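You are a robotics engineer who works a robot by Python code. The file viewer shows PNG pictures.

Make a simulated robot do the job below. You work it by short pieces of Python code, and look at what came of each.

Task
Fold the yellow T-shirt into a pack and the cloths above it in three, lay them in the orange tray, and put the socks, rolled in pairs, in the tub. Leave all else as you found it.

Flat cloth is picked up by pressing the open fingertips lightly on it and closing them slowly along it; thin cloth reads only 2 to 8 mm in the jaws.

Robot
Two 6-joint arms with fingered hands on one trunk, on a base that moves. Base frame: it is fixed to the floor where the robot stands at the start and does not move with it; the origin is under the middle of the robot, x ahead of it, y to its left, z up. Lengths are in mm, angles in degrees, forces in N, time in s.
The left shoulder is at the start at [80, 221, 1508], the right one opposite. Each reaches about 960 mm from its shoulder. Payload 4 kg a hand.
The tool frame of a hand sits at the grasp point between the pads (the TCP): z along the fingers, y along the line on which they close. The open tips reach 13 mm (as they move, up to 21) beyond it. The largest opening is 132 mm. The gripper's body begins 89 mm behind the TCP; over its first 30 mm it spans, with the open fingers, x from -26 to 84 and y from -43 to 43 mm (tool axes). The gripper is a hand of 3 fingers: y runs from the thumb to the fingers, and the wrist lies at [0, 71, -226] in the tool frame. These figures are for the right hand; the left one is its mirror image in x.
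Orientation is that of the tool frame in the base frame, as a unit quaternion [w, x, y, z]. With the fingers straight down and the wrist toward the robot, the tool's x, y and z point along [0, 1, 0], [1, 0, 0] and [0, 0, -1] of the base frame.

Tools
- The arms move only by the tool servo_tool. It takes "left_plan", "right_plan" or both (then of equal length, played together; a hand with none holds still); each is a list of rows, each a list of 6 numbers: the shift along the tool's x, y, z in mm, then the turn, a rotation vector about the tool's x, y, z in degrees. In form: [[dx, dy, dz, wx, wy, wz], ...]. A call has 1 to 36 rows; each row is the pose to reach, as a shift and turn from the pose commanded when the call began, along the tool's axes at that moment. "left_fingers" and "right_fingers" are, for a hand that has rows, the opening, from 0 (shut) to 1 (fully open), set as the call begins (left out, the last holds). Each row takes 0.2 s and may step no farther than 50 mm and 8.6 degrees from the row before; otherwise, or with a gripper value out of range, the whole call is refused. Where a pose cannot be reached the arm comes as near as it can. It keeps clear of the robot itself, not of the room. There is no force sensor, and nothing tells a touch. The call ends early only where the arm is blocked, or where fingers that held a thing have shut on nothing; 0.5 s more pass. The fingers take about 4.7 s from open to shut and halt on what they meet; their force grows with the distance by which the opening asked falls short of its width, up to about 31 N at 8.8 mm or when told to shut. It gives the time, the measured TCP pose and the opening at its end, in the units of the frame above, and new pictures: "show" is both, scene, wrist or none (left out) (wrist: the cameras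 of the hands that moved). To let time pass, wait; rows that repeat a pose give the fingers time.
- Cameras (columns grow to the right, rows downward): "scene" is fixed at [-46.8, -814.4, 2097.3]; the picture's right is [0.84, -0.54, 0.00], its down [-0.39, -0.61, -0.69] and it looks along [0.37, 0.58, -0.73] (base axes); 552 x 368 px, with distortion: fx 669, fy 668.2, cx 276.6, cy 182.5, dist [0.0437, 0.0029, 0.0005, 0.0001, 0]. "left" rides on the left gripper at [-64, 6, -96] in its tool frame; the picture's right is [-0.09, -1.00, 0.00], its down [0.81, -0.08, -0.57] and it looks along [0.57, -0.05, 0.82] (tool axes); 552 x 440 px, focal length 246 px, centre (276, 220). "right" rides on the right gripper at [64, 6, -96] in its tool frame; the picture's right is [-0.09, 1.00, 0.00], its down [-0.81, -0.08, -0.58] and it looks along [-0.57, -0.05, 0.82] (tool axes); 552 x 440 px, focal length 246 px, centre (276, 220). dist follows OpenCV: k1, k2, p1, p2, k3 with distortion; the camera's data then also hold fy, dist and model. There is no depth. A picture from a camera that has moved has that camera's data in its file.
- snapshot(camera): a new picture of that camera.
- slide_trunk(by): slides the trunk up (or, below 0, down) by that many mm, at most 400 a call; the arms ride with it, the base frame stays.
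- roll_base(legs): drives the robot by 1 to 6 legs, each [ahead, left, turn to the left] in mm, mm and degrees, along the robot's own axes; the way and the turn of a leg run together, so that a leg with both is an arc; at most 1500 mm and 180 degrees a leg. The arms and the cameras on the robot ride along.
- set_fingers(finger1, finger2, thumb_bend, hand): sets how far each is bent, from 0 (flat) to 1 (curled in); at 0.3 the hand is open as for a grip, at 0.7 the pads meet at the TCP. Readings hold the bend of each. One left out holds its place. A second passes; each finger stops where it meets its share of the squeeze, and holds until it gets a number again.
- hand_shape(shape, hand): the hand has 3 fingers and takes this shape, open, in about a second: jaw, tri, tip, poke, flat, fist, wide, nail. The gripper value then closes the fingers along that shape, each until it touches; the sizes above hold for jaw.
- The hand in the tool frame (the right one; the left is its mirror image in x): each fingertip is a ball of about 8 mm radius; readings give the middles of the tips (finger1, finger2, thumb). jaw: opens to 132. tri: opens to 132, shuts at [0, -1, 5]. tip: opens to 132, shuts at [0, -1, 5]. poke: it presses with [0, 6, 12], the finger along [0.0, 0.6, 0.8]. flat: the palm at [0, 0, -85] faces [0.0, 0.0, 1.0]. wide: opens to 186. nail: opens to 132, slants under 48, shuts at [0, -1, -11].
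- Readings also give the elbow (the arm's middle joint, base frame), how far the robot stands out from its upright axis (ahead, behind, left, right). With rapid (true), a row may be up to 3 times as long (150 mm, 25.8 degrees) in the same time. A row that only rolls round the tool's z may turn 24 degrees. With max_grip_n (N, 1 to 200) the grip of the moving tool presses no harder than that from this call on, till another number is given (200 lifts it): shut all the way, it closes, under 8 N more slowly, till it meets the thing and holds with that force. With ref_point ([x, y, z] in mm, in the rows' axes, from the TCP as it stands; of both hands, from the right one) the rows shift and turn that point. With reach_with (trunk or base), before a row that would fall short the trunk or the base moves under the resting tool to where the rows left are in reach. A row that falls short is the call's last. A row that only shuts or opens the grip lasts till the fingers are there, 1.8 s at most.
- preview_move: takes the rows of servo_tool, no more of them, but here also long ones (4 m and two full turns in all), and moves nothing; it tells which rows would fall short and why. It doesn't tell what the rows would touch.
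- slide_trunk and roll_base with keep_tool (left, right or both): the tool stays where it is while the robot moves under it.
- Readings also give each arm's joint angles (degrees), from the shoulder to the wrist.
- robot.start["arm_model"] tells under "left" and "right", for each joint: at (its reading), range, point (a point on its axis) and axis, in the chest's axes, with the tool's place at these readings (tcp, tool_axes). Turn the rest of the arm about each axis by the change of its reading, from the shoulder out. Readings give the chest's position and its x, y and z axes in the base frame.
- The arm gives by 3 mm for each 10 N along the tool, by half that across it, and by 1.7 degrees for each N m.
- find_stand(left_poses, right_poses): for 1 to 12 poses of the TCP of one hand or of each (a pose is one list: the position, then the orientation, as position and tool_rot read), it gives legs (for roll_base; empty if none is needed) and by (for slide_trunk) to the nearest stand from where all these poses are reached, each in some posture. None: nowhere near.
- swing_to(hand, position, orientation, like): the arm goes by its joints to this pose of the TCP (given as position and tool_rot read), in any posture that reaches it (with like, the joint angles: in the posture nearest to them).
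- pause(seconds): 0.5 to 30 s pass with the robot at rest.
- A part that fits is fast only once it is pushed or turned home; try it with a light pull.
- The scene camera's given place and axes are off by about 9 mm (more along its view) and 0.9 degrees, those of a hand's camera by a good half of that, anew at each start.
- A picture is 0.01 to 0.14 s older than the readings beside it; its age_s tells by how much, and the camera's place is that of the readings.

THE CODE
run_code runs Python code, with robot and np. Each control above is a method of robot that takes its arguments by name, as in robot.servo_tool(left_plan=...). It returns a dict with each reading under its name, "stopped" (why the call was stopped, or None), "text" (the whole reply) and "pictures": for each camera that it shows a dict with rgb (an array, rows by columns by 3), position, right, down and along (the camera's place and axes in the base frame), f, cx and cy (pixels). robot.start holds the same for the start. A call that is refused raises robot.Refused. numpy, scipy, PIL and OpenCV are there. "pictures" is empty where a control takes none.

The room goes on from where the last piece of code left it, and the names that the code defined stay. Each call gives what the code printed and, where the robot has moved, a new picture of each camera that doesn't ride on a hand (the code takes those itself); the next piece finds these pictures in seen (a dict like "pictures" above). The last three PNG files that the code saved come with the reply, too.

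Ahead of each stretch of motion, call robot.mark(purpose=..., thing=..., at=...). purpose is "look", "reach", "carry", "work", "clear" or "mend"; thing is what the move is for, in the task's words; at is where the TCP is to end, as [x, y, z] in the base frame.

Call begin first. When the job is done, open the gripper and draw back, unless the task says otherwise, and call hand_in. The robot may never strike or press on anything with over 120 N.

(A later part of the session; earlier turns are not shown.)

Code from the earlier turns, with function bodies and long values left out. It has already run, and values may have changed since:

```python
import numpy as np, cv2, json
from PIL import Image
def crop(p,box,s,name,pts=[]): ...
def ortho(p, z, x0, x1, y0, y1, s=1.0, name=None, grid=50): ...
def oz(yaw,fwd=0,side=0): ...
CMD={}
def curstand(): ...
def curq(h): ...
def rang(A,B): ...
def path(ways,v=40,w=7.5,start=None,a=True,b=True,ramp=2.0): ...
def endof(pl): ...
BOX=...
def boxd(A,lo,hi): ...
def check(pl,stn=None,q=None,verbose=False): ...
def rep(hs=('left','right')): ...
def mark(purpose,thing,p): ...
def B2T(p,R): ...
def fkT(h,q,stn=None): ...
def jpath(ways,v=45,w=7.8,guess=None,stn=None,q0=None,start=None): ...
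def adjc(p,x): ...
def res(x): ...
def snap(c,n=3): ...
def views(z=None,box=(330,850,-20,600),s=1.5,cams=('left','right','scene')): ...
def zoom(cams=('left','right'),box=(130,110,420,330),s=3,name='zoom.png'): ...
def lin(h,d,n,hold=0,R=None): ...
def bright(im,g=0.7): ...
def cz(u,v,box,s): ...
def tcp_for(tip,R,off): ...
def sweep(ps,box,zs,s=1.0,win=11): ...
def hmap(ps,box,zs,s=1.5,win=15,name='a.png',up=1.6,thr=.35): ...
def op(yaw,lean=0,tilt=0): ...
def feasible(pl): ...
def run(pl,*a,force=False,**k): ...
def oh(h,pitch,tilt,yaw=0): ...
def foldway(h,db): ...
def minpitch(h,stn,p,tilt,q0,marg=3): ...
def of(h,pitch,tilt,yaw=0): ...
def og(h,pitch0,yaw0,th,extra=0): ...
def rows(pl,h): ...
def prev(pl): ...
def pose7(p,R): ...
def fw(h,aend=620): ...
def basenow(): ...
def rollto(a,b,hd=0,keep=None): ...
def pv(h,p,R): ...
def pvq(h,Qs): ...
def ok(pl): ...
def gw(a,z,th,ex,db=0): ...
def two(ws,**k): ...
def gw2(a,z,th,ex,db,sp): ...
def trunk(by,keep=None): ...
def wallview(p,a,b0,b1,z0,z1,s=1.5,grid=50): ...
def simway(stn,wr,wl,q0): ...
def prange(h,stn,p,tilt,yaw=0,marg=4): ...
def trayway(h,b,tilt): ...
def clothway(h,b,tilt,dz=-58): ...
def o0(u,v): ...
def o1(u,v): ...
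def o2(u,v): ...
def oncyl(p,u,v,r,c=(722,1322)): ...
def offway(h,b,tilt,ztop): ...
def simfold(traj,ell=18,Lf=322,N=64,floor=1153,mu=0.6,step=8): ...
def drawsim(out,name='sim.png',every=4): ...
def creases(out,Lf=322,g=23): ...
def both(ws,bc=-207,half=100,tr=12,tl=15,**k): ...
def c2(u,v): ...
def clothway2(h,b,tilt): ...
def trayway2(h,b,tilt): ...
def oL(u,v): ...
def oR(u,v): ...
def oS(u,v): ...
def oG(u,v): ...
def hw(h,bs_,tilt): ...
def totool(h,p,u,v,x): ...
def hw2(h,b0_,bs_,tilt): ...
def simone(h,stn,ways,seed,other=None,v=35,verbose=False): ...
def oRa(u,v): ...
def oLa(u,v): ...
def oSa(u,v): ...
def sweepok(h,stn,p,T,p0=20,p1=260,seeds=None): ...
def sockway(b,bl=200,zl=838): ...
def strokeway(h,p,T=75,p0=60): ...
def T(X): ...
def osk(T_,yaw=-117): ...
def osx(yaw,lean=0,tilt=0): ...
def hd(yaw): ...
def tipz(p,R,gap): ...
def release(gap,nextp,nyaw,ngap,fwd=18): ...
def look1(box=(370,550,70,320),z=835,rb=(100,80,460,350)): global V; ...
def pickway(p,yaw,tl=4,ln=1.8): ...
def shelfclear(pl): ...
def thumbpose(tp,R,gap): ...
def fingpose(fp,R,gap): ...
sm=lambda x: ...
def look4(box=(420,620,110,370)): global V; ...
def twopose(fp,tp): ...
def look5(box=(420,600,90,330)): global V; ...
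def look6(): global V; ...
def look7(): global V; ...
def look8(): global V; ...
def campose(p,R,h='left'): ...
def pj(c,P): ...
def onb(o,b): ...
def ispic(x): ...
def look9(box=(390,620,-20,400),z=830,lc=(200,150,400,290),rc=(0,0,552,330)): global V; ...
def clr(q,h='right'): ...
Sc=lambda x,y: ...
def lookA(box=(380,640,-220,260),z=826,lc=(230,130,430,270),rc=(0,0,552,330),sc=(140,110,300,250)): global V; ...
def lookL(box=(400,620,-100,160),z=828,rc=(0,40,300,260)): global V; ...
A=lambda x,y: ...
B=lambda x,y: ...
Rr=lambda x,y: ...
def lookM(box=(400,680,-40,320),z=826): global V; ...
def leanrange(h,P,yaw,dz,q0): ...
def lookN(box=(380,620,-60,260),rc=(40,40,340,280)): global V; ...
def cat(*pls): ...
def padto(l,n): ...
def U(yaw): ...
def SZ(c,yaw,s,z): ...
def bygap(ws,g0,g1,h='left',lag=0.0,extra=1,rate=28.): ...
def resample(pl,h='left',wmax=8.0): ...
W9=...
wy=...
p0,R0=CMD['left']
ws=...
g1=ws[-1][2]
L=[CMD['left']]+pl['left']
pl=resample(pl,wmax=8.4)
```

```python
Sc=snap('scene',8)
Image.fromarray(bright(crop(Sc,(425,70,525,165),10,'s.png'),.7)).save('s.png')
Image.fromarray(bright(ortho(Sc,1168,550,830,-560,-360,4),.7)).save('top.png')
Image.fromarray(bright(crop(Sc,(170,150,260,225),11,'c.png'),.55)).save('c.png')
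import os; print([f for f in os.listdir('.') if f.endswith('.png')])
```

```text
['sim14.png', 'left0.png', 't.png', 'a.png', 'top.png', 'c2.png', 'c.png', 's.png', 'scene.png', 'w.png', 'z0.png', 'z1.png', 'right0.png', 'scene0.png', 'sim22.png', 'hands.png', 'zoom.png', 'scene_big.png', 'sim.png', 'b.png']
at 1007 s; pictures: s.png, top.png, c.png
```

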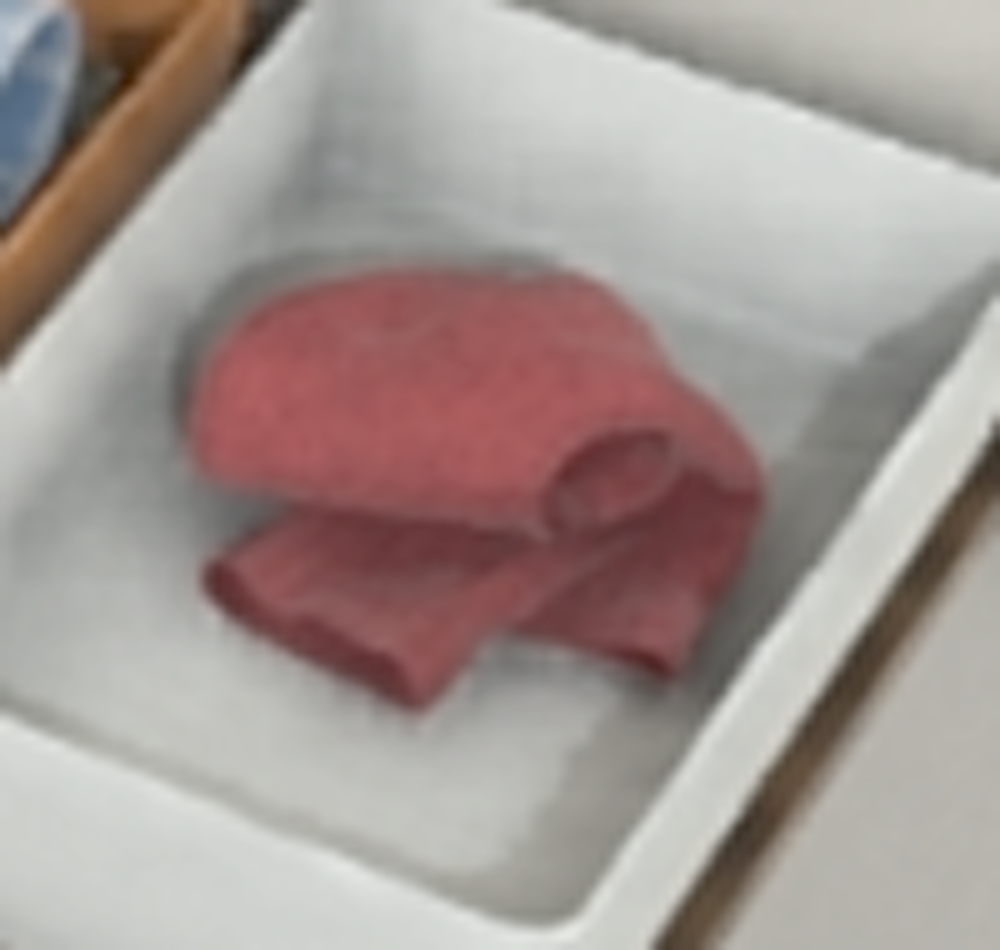

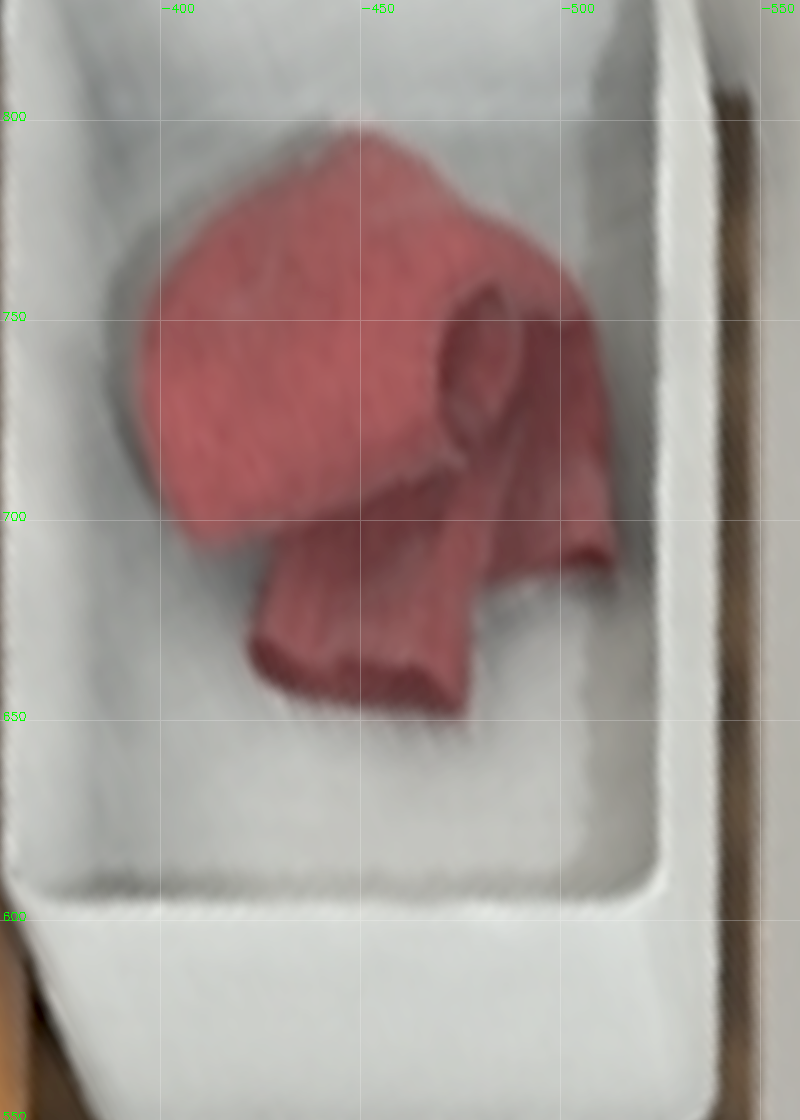

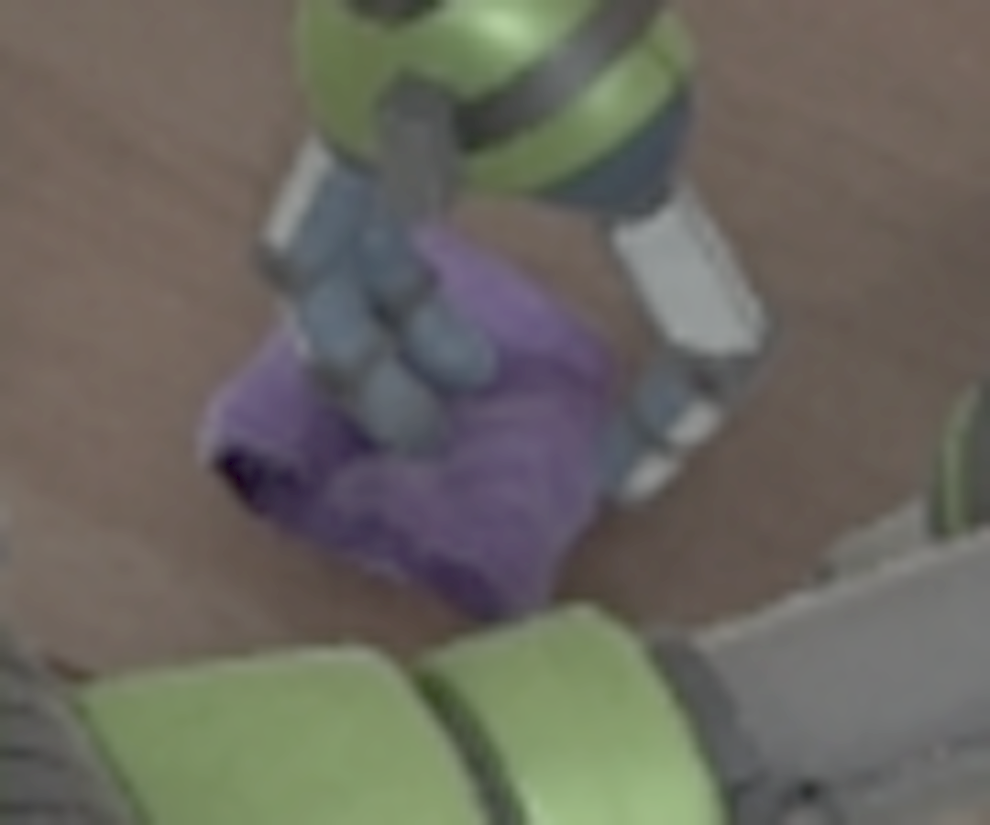

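```python
import time
st0=curstand(); st1=(st0[0]+np.array([0,0,45.]),st0[1])
up=lambda h:(CMD[h][0]+[0,0,45],CMD[h][1])
S1={h:up(h) for h in CMD}
check({h:[S1[h]] for h in S1},stn=st1)
Gs=twopose((493,22,838),(474,148,845)); Gp=twopose((485,82,833),(479,120,836))
print(Gs[0],Gs[2],Gp[0],Gp[2])
wyR=[((450,-70,925),osx(-86,-8,0)),((472,20,920),osx(-83,0,0)),((483,82,885),osx(-81.5,-2,0)),(Gs[0],Gs[1])]
wyL=[((478,140,925),osx(99,-8,0)),((472,250,930),osx(97,-16,0)),((470,310,925),osx(95,-22,0)),((470,325,920),osx(95,-24,0))]
pl=path({'right':wyR,'left':wyL},v=36,w=6,start=S1)
q=check(pl,stn=st1)
print(BOX)
```

```text
rows 1 {'left': [0.0, 0.0, 47.3, 1.4], 'right': [0.0, 0.0, 4.1, 0.8]} arms 103 {'shelf': (46, 'r', 3, 0), 'trayfront': (52, 'r', 3, 0), 'wall': (260, 'l', 6, 0), 'top': (158, 'l', 4, 0), 'rail': (244, 'l', 3, 0), 'trayleft': (128, 'l', 4, 0), 'trayright': (115, 'r', 3, 0), 'tubfront': (126, 'r', 3, 0), 'tubback': (342, 'r', 3, 0), 'tubright': (253, 'r', 3, 0)}
   q {'left': [-33.0, 12.0, 75.0, 31.0, -62.0, 125.0], 'right': [26.0, 3.0, 83.0, 52.0, -111.0, 70.0]}
[483.6  84.6 846.1] 111.31661333854618 [482.1 100.6 839.1] 22.287562763149477
rows 10 {'right': [0.0, 0.0, 4.9, 6.6], 'left': [0.0, 0.0, 17.1, 6.9]} arms 112 {'shelf': (8, 'r', 3, 6), 'trayfront': (19, 'r', 3, 6), 'wall': (256, 'r', 6, 9), 'top': (96, 'r', 4, 9), 'rail': (223, 'r', 3, 6), 'trayleft': (24, 'r', 3, 6), 'trayright': (120, 'r', 3, 0), 'tubfront': (130, 'r', 3, 0), 'tubback': (344, 'r', 3, 0), 'tubright': (260, 'r', 3, 0)}
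   q {'right': [-11.0, 8.0, 70.0, 44.0, -80.0, 83.0], 'left': [17.0, 1.0, 82.0, 63.0, -98.0, 79.0]}
{'shelf': ([545, -548, 1125], [835, -45, 1152]), 'trayfront': ([549, -537, 1150], [556, -53, 1212]), 'wall': ([826, -2000, 0], [1000, 2000, 3000]), 'top': ([360, -335, 0], [826, 562, 820]), 'rail': ([705, 5, 1310], [826, 770, 1336]), 'trayleft': ([555, -60, 1150], [822, -53, 1211]), 'trayright': ([555, -382, 1150], [822, -357, 1212]), 'tubfront': ([553, -537, 1150], [562, -374, 1212]), 'tubback': ([813, -537, 1150], [826, -374, 1212]), 'tubright': ([553, -538, 1150], [822, -529, 1212])}
at 1007 s; pictures: none, as the robot has not moved
```

```python
wyR=[((440,-60,912),osx(-86,-6,0)),((452,30,902),osx(-83,6,0)),((476,82,882),osx(-81.5,4,0)),(Gs[0],Gs[1])]
pl=path({'right':wyR,'left':wyL},v=32,w=6,start=S1)
q=check(pl,stn=st1)
Sg={'right':(Gp[0],Gp[1]),'left':wyL[-1]}
wc=[((485,120,930),osx(-86,2,0)),((495,140,1070),oz(-100,8)),((522,60,1262),oz(-120,24)),((560,-60,1338),oz(-138,32)),((612,-225,1345),oz(-156,28)),((640,-400,1322),oz(-174,18)),((618,-448,1250),osx(-186,20,0))]
pc=path({'right':wc},v=44,w=7,start=Sg); q2=check(pc,stn=st1,q=q)
for P,ln,yw in [((612,-452,1200),20,-188),((625,-452,1180),20,-188),((630,-452,1174),16,-184),((630,-452,1174),10,-182),((640,-452,1174),20,-182)]:
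    print(P,ln,yw); check(path({'right':[(P,osx(yw,ln,0))]},v=20,start={'right':wc[-1]}),stn=st1,q=q2)
```

```text
rows 11 {'right': [0.0, 0.0, 5.2, 6.9], 'left': [0.0, 0.0, 17.1, 6.9]} arms 109 {'shelf': (33, 'r', 3, 7), 'trayfront': (47, 'r', 3, 7), 'wall': (256, 'r', 6, 10), 'top': (96, 'r', 4, 10), 'rail': (242, 'r', 3, 8), 'trayleft': (52, 'r', 3, 7), 'trayright': (122, 'r', 3, 0), 'tubfront': (133, 'r', 3, 0), 'tubback': (346, 'r', 3, 0), 'tubright': (262, 'r', 3, 0)}
   q {'right': [-11.0, 8.0, 70.0, 44.0, -80.0, 83.0], 'left': [17.0, 1.0, 82.0, 63.0, -98.0, 79.0]}
rows 32 {'right': [0.0, 0.0, 4.9, 8.2]} arms 140 {'shelf': (40, 'r', 3, 1), 'trayfront': (53, 'r', 5, 31), 'wall': (124, 'r', 4, 31), 'top': (104, 'r', 4, 0), 'rail': (133, 'r', 5, 14), 'trayleft': (60, 'r', 3, 2), 'trayright': (52, 'r', 5, 31), 'tubfront': (49, 'r', 5, 31), 'tubback': (160, 'r', 5, 30), 'tubright': (62, 'r', 5, 31)}
   q {'right': [35.0, 57.0, 59.0, 10.0, -98.0, 154.0]}
(612, -452, 1200) 20 -188
rows 4 {'right': [0.0, 0.0, 17.5, 1.9]} arms 322 {'shelf': (31, 'r', 5, 3), 'trayfront': (27, 'r', 5, 3), 'wall': (125, 'r', 4, 0), 'top': (458, 'r', 4, 3), 'rail': (357, 'r', 1, 0), 'trayleft': (252, 'r', 1, 3), 'trayright': (35, 'r', 5, 3), 'tubfront': (21, 'r', 5, 3), 'tubback': (143, 'r', 4, 3), 'tubright': (40, 'r', 5, 3)}
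   q {'right': [36.0, 53.0, 58.0, 9.0, -93.0, 154.0]}
(625, -452, 1180) 20 -188
rows 5 {'right': [0.0, 0.0, 17.8, 2.8]} arms 322 {'shelf': (11, 'r', 5, 4), 'trayfront': (38, 'r', 5, 2), 'wall': (117, 'r', 4, 4), 'top': (439, 'r', 4, 4), 'rail': (354, 'r', 1, 4), 'trayleft': (250, 'r', 1, 4), 'trayright': (34, 'r', 5, 2), 'tubfront': (32, 'r', 5, 2), 'tubback': (122, 'r', 4, 4), 'tubright': (39, 'r', 5, 4)}
   q {'right': [35.0, 54.0, 52.0, 9.0, -88.0, 154.0]}
(630, -452, 1174) 16 -184
rows 6 {'right': [0.0, 0.0, 17.7, 2.5]} arms 322 {'shelf': (5, 'r', 5, 5), 'trayfront': (41, 'r', 5, 3), 'wall': (119, 'r', 4, 5), 'top': (435, 'r', 4, 5), 'rail': (357, 'r', 1, 2), 'trayleft': (247, 'r', 1, 5), 'trayright': (33, 'r', 5, 3), 'tubfront': (35, 'r', 5, 3), 'tubback': (123, 'r', 4, 5), 'tubright': (40, 'r', 5, 5)}
   q {'right': [35.0, 52.0, 56.0, 12.0, -87.0, 150.0]}
(630, -452, 1174) 10 -182
rows 6 {'right': [0.0, 0.0, 17.7, 2.8]} arms 322 {'shelf': (6, 'r', 5, 5), 'trayfront': (39, 'r', 5, 3), 'wall': (124, 'r', 4, 0), 'top': (437, 'r', 4, 5), 'rail': (357, 'r', 1, 0), 'trayleft': (246, 'r', 1, 5), 'trayright': (33, 'r', 5, 3), 'tubfront': (33, 'r', 5, 3), 'tubback': (135, 'r', 4, 5), 'tubright': (41, 'r', 5, 5)}
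   q {'right': [37.0, 48.0, 64.0, 16.0, -86.0, 148.0]}
(640, -452, 1174) 20 -182
rows 6 {'right': [0.0, 0.0, 17.7, 3.3]} arms 322 {'shelf': (5, 'r', 5, 5), 'trayfront': (46, 'r', 5, 2), 'wall': (102, 'r', 4, 5), 'top': (432, 'r', 4, 5), 'rail': (348, 'r', 1, 5), 'trayleft': (251, 'r', 1, 5), 'trayright': (33, 'r', 5, 3), 'tubfront': (40, 'r', 5, 2), 'tubback': (106, 'r', 4, 5), 'tubright': (41, 'r', 6, 5)}
   q {'right': [34.0, 57.0, 45.0, 10.0, -85.0, 149.0]}
at 1007 s; pictures: none, as the robot has not moved
```

```python
print(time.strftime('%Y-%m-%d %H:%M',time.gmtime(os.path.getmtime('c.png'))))
mark('clear','purple socks',S1['left'][0])
trunk(45); print(CMD['left'][0],CMD['right'][0])
pl=path({'right':wyR[:2]+[((474,80,895),osx(-81.5,4,0))],'left':[wyL[0],wyL[1],wyL[3]]},v=32,w=6)
check(pl)
if ok(pl):
    mark('reach','purple socks',(474,80,895))
    r=run(pl,fr=85/132)
    V={c:snap(c,3) for c in('right','left')}
    Image.fromarray(bright(V['right']['rgb'][40:400,40:512],.55)).resize((1416,1080),Image.LANCZOS).save('c.png')
    Image.fromarray(bright(np.hstack([ortho(V[c],840,400,570,0,180,4) for c in('right','left')]))).save('top.png')
    Image.fromarray(bright(crop(V['left'],(330,110,490,270),6,'s.png'),.55)).save('s.png')
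```

```text
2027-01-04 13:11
chest 1544.6 None
[481.9  54.  908.2] [ 438.3 -112.   914.5]
rows 10 {'right': [0.0, 0.0, 5.5, 7.1], 'left': [0.0, 0.0, 17.1, 6.6]} arms 110 {'shelf': (31, 'r', 3, 9), 'trayfront': (46, 'r', 3, 7), 'wall': (261, 'l', 6, 0), 'top': (145, 'r', 4, 9), 'rail': (236, 'r', 3, 9), 'trayleft': (51, 'r', 3, 9), 'trayright': (123, 'r', 3, 0), 'tubfront': (134, 'r', 3, 0), 'tubback': (346, 'r', 3, 0), 'tubright': (263, 'r', 3, 0)}
   q {'right': [-14.0, 4.0, 84.0, 36.0, -85.0, 93.0], 'left': [17.0, 1.0, 82.0, 63.0, -98.0, 79.0]}
t 1012.2 right [473.3  82.  896.5] err [-0.7  2.   1.5] 0.2 gap 85.1 tips [[11.9, 50.3, 5.0], [-12.4, 49.7, 5.7], [0.6, -51.1, 4.1]] tipz [895.1 894.4 888.7]
t 1012.2 left [470.8 325.1 919.8] err [ 0.8  0.1 -0.2] 0.4 gap 34.6 tips [[-12.9, 24.8, 5.8], [13.2, 25.8, 5.3], [0.0, -26.2, 3.7]] tipz [904.4 904.6 927. ]
at 1012 s; pictures: scene, c.png, top.png, s.png
```

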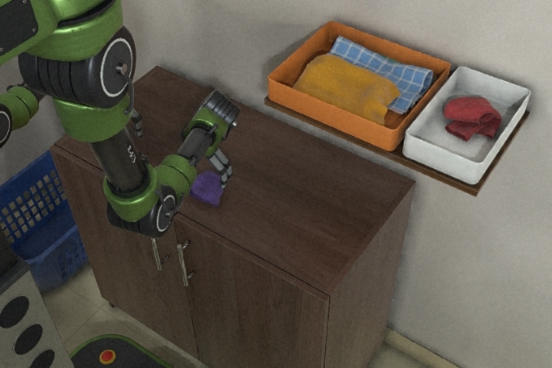

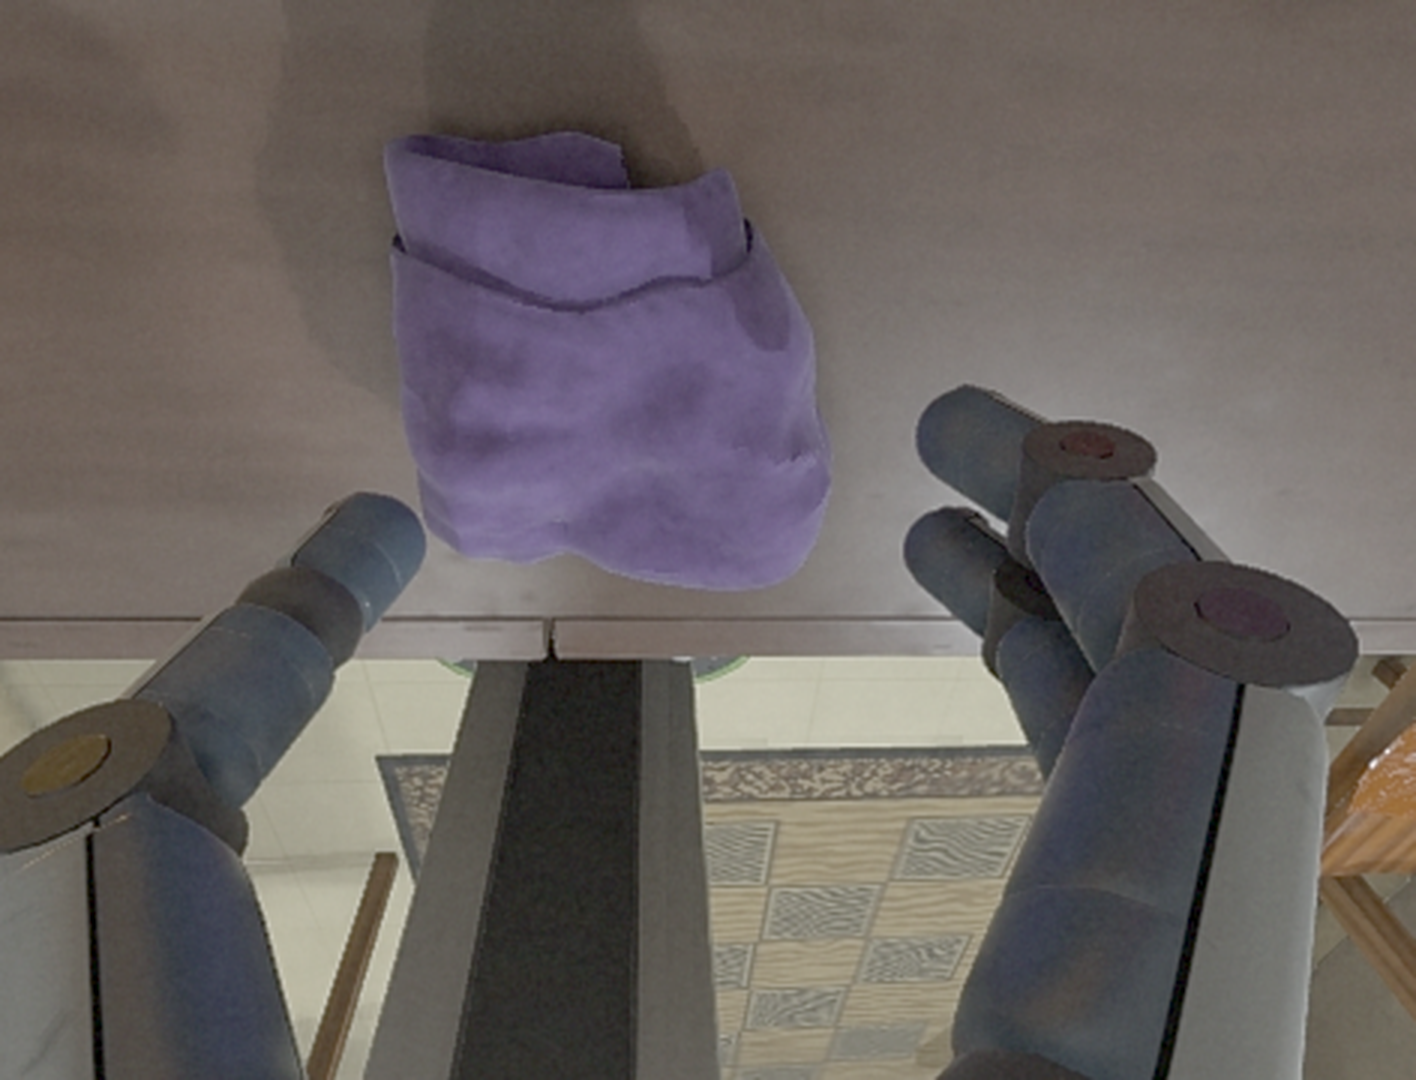

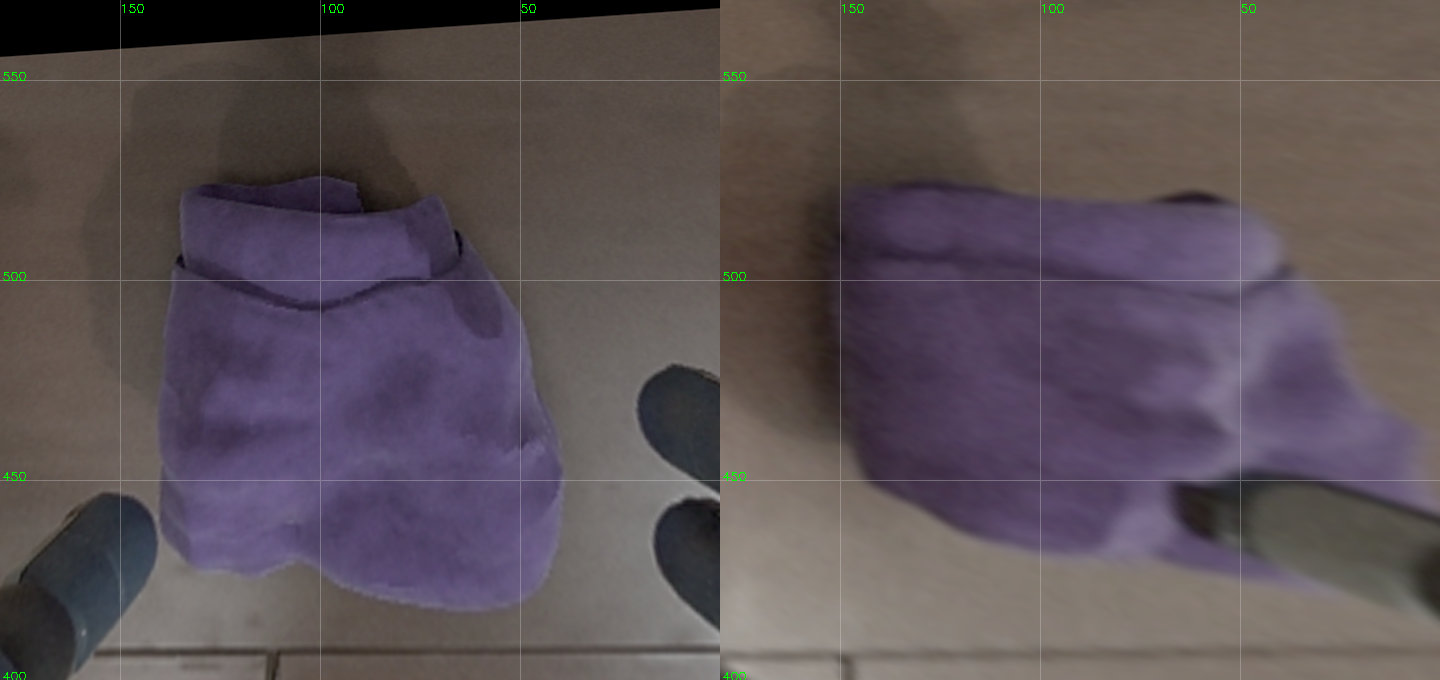

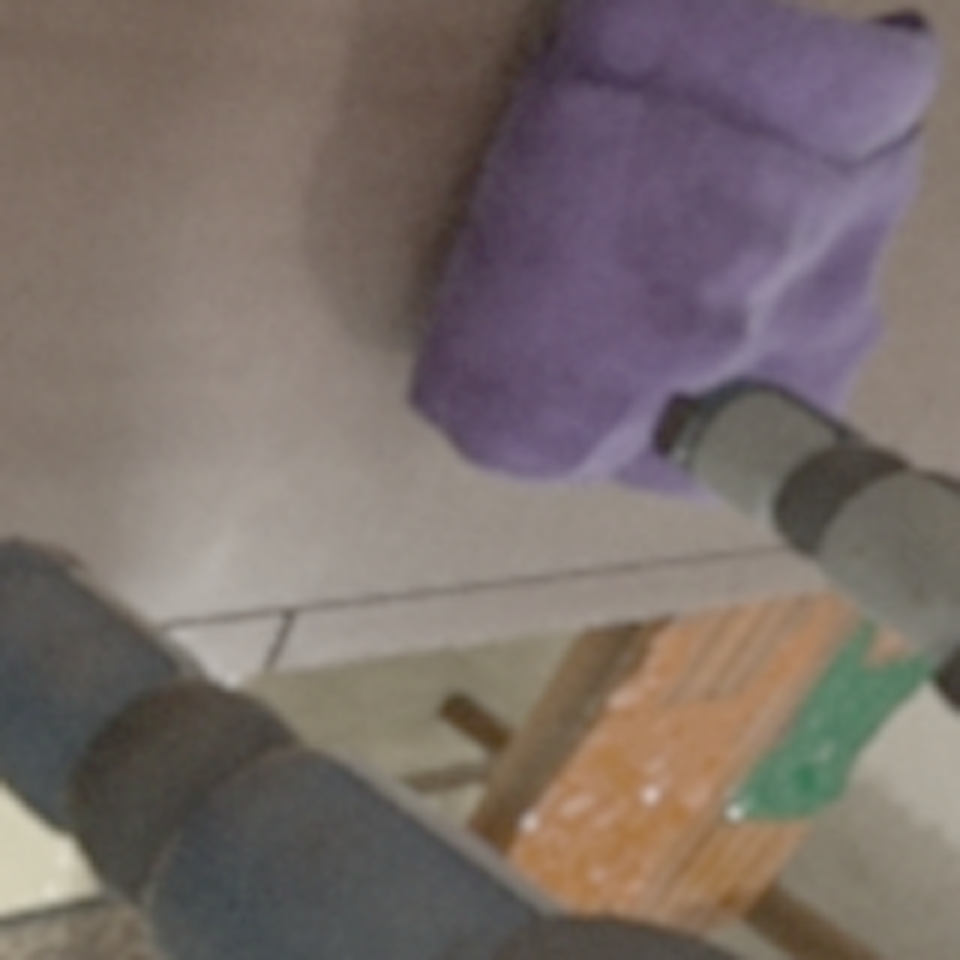

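```python
Gs=twopose((486,29,836),(476,154,839))
pl=path({'right':[((479,88,875),osx(-84,1,0)),(Gs[0],Gs[1])]},v=12,w=5); check(pl); print(Gs[2])
if ok(pl):
    mark('reach','purple socks',Gs[0])
    r=run(pl,fr=Gs[2]/132)
    ws=[(CMD['right'][0],CMD['right'][1],Gs[2]),twopose((485,45,832),(477,138,836)),twopose((483.5,62,831),(478.5,120,834.5)),twopose((482.7,72,832),(479.5,106,835))]
    for w in ws: print(w[0],round(w[2],1),np.degrees(np.arcsin(w[1][2,1])).round(1))
    pl=resample(bygap(ws,ws[0][2],ws[-1][2],h='right',extra=1),h='right'); check(pl)
    r=run(pl,fr=6/132,max_grip_n=14)
    V={c:snap(c,3) for c in('right','left')}
    Image.fromarray(bright(V['right']['rgb'][40:400,40:512],.55)).resize((1416,1080),Image.LANCZOS).save('c.png')
    Image.fromarray(bright(np.hstack([ortho(V[c],840,400,570,0,180,4) for c in('right','left')]))).save('top.png')
    Image.fromarray(bright(crop(V['left'],(350,70,510,230),6,'s.png'),.55)).save('s.png')
```

```text
rows 6 {'right': [0.0, 0.0, 30.6, 2.9]} arms 164 {'shelf': (31, 'r', 3, 0), 'trayfront': (48, 'r', 3, 0), 'wall': (259, 'r', 6, 5), 'top': (92, 'r', 4, 5), 'rail': (238, 'r', 3, 0), 'trayleft': (52, 'r', 3, 0), 'trayright': (323, 'r', 3, 1), 'tubfront': (339, 'r', 3, 0), 'tubback': (453, 'r', 3, 2), 'tubright': (491, 'r', 3, 3)}
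   q {'right': [-12.0, 7.0, 71.0, 42.0, -76.0, 88.0]}
109.13524225671189
t 1013.9 right [480.3  92.6 843. ] err [-0.7  1.3  0.9] 0.1 gap 109.4 tips [[11.6, 62.4, 5.0], [-11.1, 62.1, 6.9], [0.0, -63.2, 4.4]] tipz [837.  835.1 839.6]
[481.   91.3 842.1] 109.1 -1.0
[481.   91.2 838.6] 77.1 -2.0
[481.   90.6 837.3] 42.0 -2.7
[481.1  88.6 838.1] 18.0 -3.7
rows 18 {'right': [0.0, 0.0, 38.5, 1.4]} arms 164 {'shelf': (51, 'r', 3, 17), 'trayfront': (73, 'r', 3, 17), 'wall': (258, 'r', 6, 17), 'top': (87, 'r', 4, 10), 'rail': (268, 'r', 3, 1), 'trayleft': (76, 'r', 3, 17), 'trayright': (318, 'r', 3, 17), 'tubfront': (333, 'r', 3, 16), 'tubback': (449, 'r', 3, 17), 'tubright': (482, 'r', 3, 15)}
   q {'right': [-11.0, 7.0, 69.0, 45.0, -76.0, 84.0]}
t 1018.3 right [480.9  90.5 839.5] err [-0.3  1.9  1.4] 0.4 gap 14.7 tips [[11.7, 13.6, 5.2], [-11.5, 16.1, 5.8], [0.3, -14.9, 3.3]] tipz [833.4 832.6 837.2]
at 1018 s; pictures: scene, c.png, top.png, s.png
```

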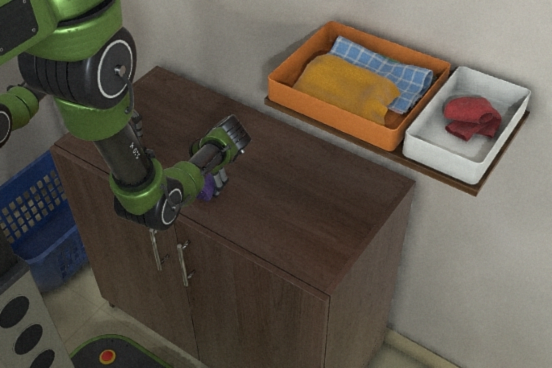

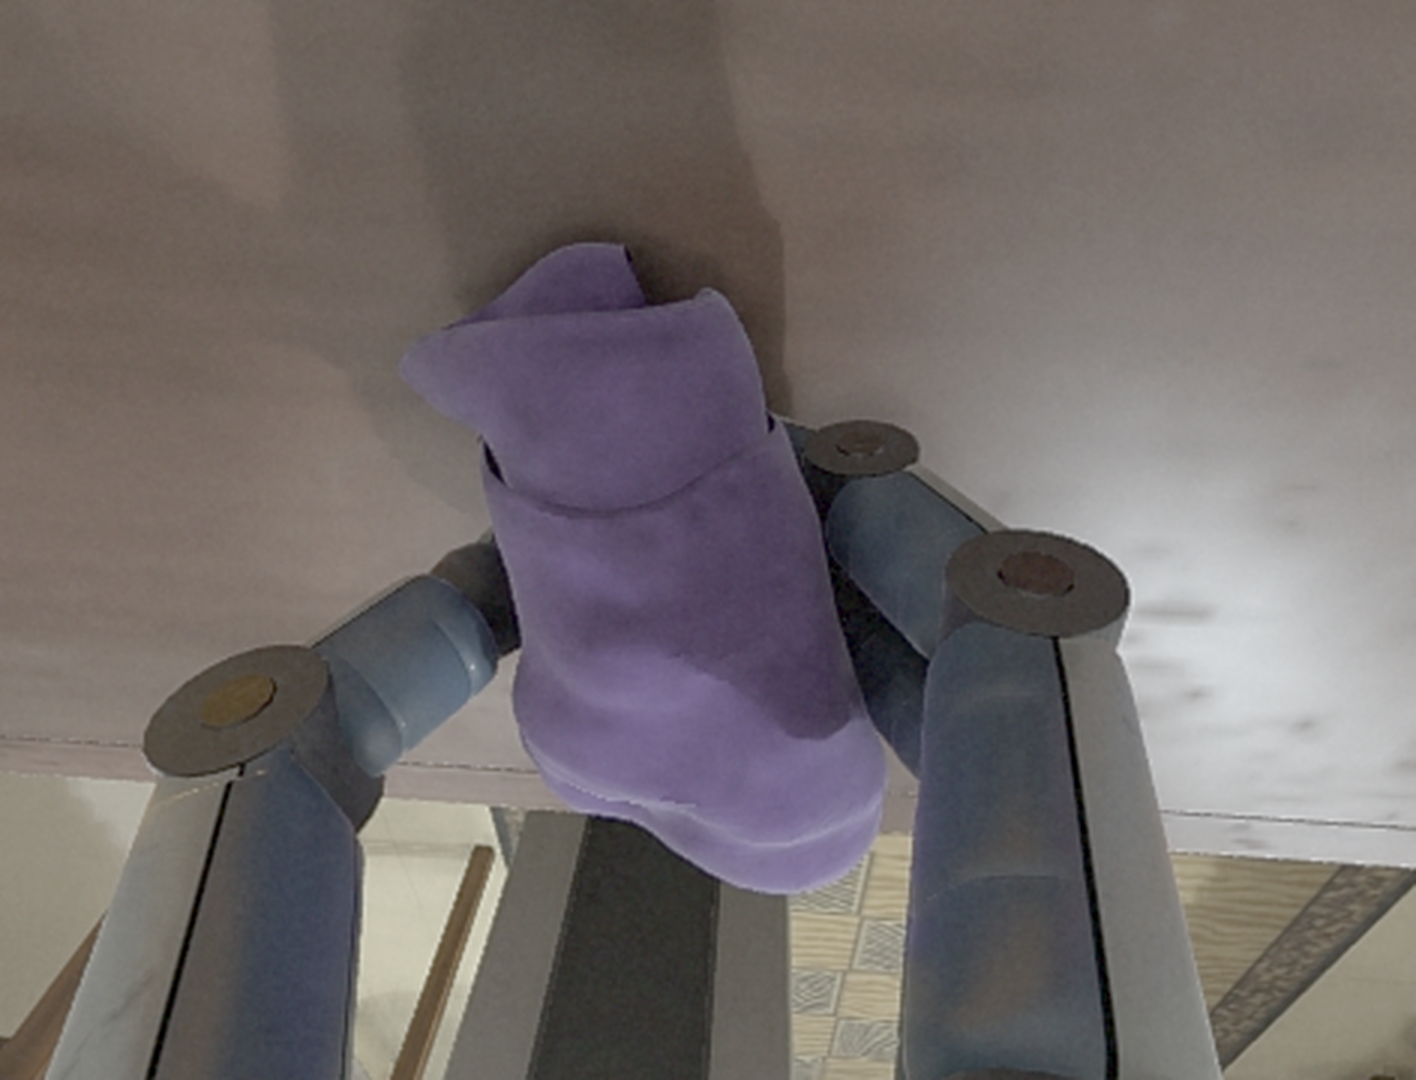

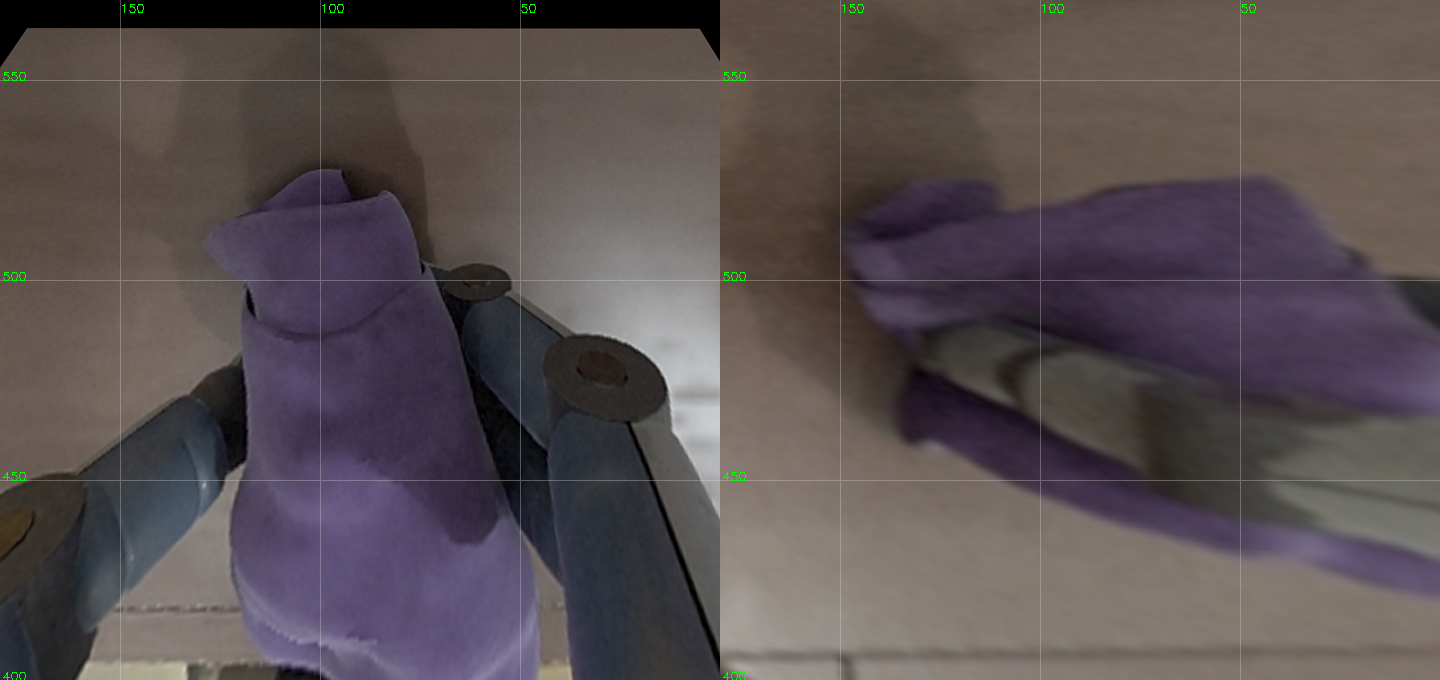

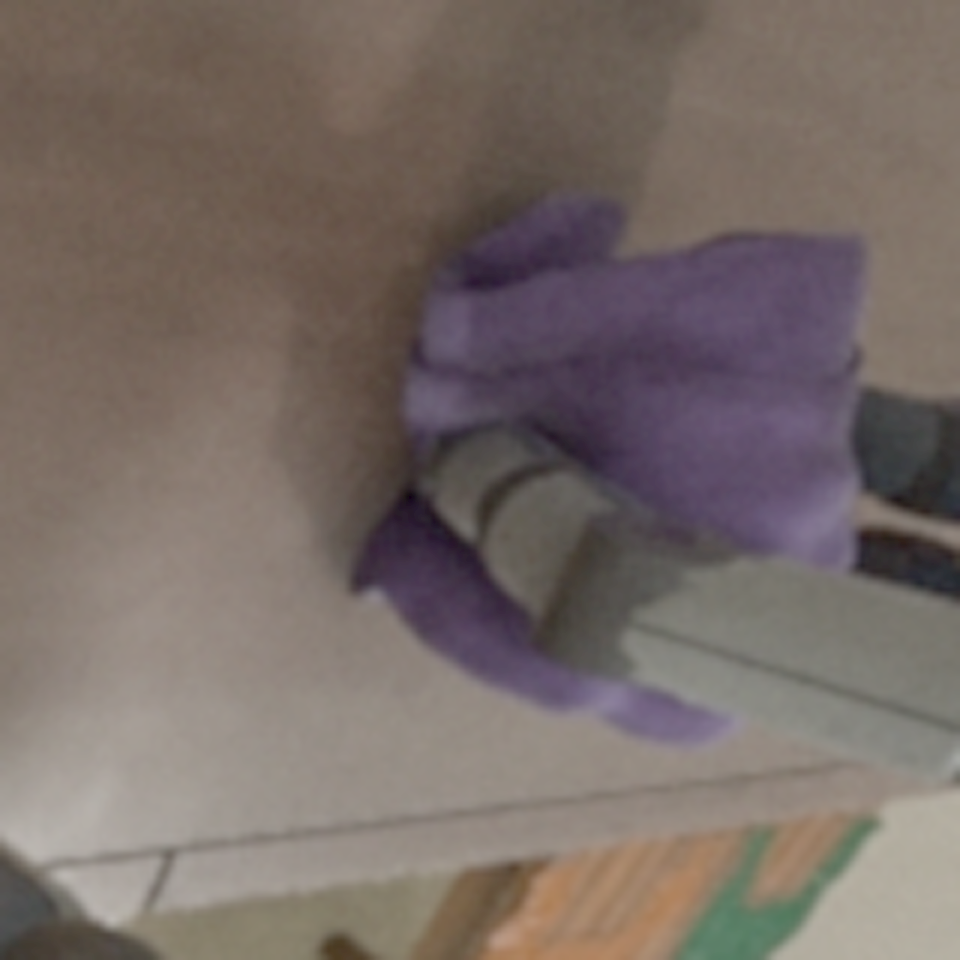

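```python
pl=path({'right':[((481,96,870),osx(-86,-2,0)),((484,120,935),osx(-88,2,0))]},v=20,w=5); check(pl)
if ok(pl):
    mark('carry','purple socks',(625,-452,1176))
    r=run(pl)
    V={c:snap(c,3) for c in('right','left','scene')}
    Image.fromarray(bright(V['right']['rgb'][40:400,40:512],.55)).resize((1416,1080),Image.LANCZOS).save('c.png')
    Image.fromarray(bright(crop(V['left'],(372,60,552,300),5,'s.png'),.55)).save('s.png')
    Image.fromarray(bright(crop(V['scene'],(160,110,260,200),10,'top.png'),.55)).save('top.png')
```

```text
rows 7 {'right': [0.0, 0.0, 31.3, 4.0]} arms 141 {'shelf': (35, 'r', 3, 3), 'trayfront': (51, 'r', 3, 4), 'wall': (256, 'r', 6, 6), 'top': (95, 'r', 4, 0), 'rail': (214, 'r', 3, 6), 'trayleft': (55, 'r', 3, 3), 'trayright': (318, 'r', 3, 0), 'tubfront': (334, 'r', 3, 0), 'tubback': (449, 'r', 3, 0), 'tubright': (483, 'r', 3, 0)}
   q {'right': [-18.0, 5.0, 89.0, 37.0, -84.0, 105.0]}
t 1020.4 right [483.5 121.4 935.7] err [-0.5  1.4  0.7] 0.1 gap 14.7 tips [[11.7, 13.6, 5.2], [-11.5, 16.1, 5.8], [0.1, -14.0, 3.5]] tipz [931.  930.4 931.7]
at 1020 s; pictures: scene, c.png, s.png, top.png
```

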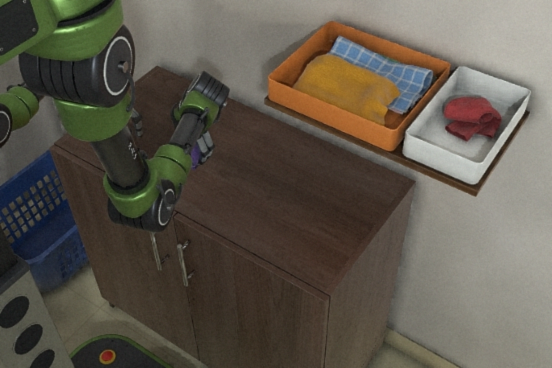

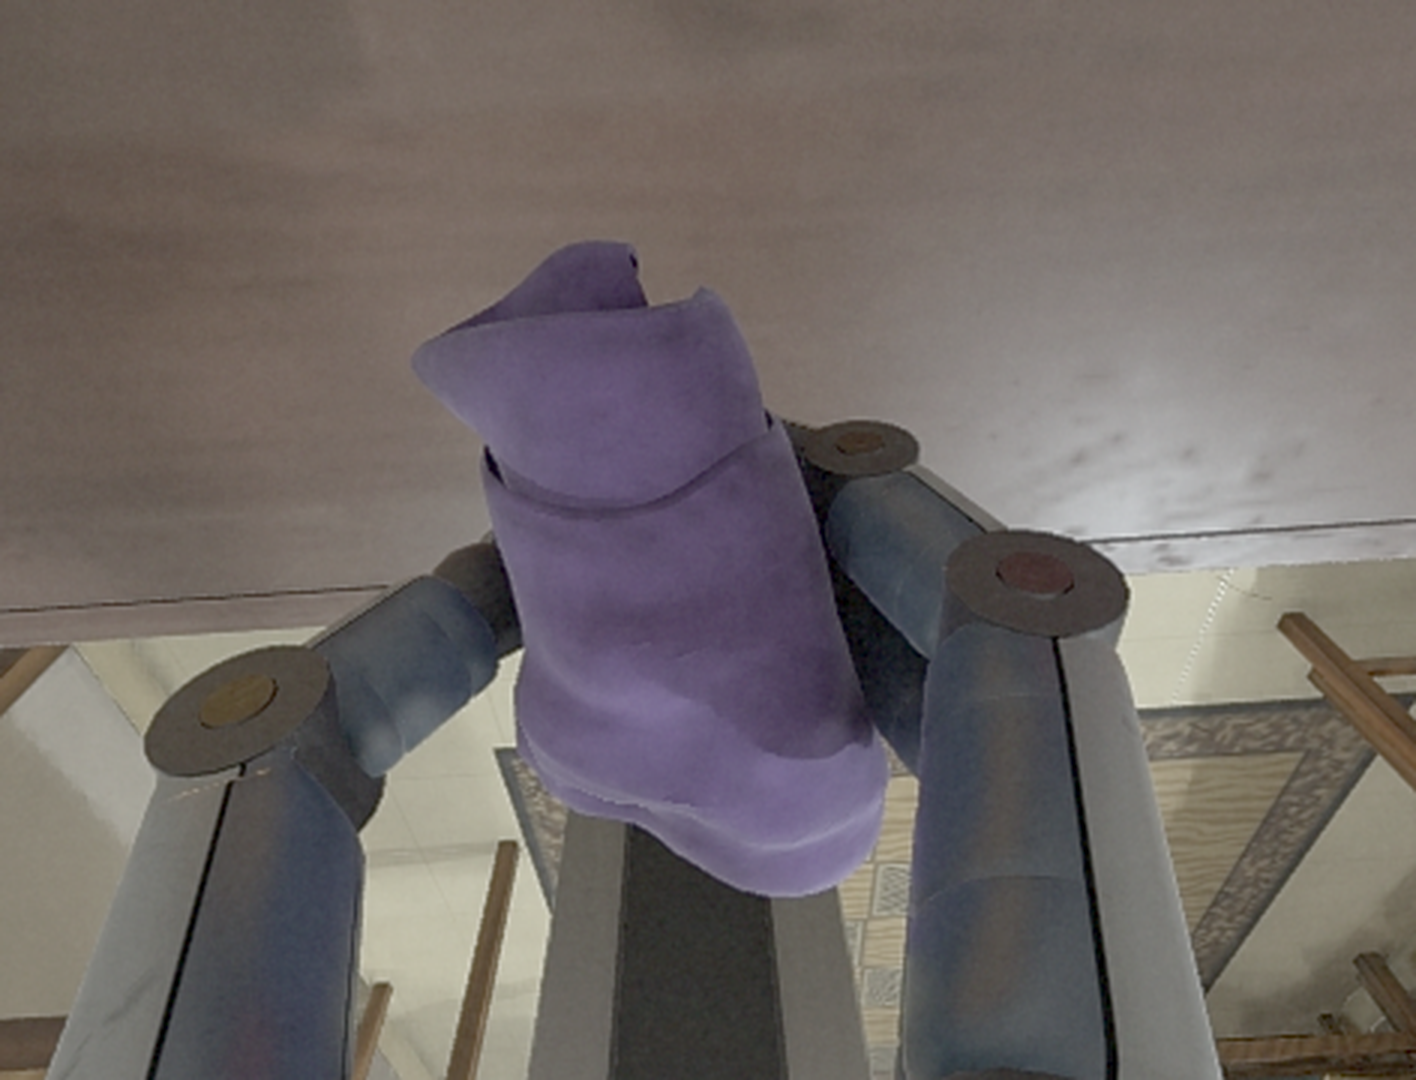

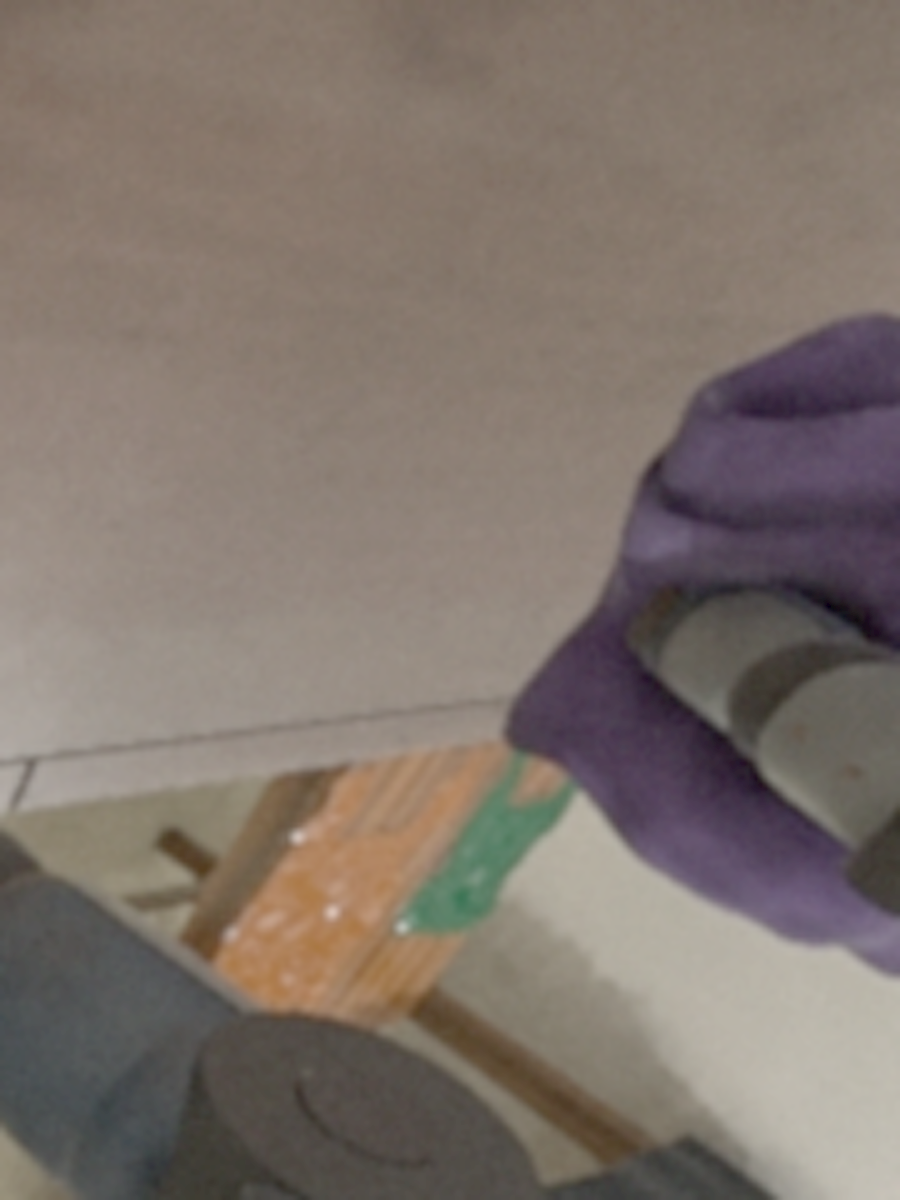

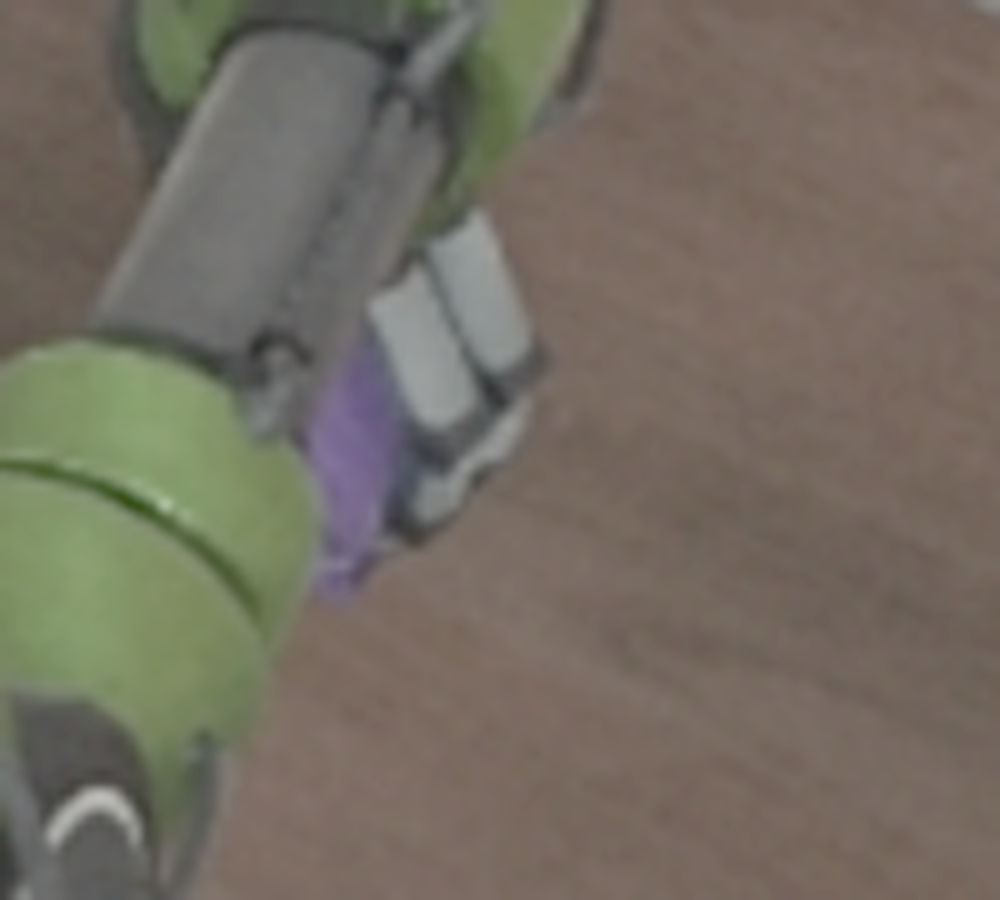

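```python
pc=path({'right':wc[1:]},v=44,w=7); check(pc)
if ok(pc):
    mark('carry','purple socks',(625,-452,1176))
    r=run(pc); look7()
```

```text
rows 29 {'right': [0.0, 0.0, 4.8, 7.1]} arms 138 {'shelf': (56, 'r', 3, 0), 'trayfront': (53, 'r', 5, 28), 'wall': (124, 'r', 4, 28), 'top': (201, 'r', 4, 0), 'rail': (133, 'r', 5, 12), 'trayleft': (67, 'r', 3, 0), 'trayright': (52, 'r', 5, 28), 'tubfront': (49, 'r', 5, 28), 'tubback': (160, 'r', 5, 27), 'tubright': (62, 'r', 5, 28)}
   q {'right': [35.0, 57.0, 59.0, 10.0, -98.0, 154.0]}
t 1027.5 right [ 617.2 -448.1 1249.7] err [-0.8 -0.1 -0.3] 0.3 gap 14.1 tips [[12.5, 15.0, 5.8], [-12.0, 15.9, 5.2], [-0.4, -10.7, 2.2]] tipz [1249.3 1250.2 1244. ]
[ 631.1 -518.2 1348.8]
at 1028 s; pictures: scene, top.png, c.png
```

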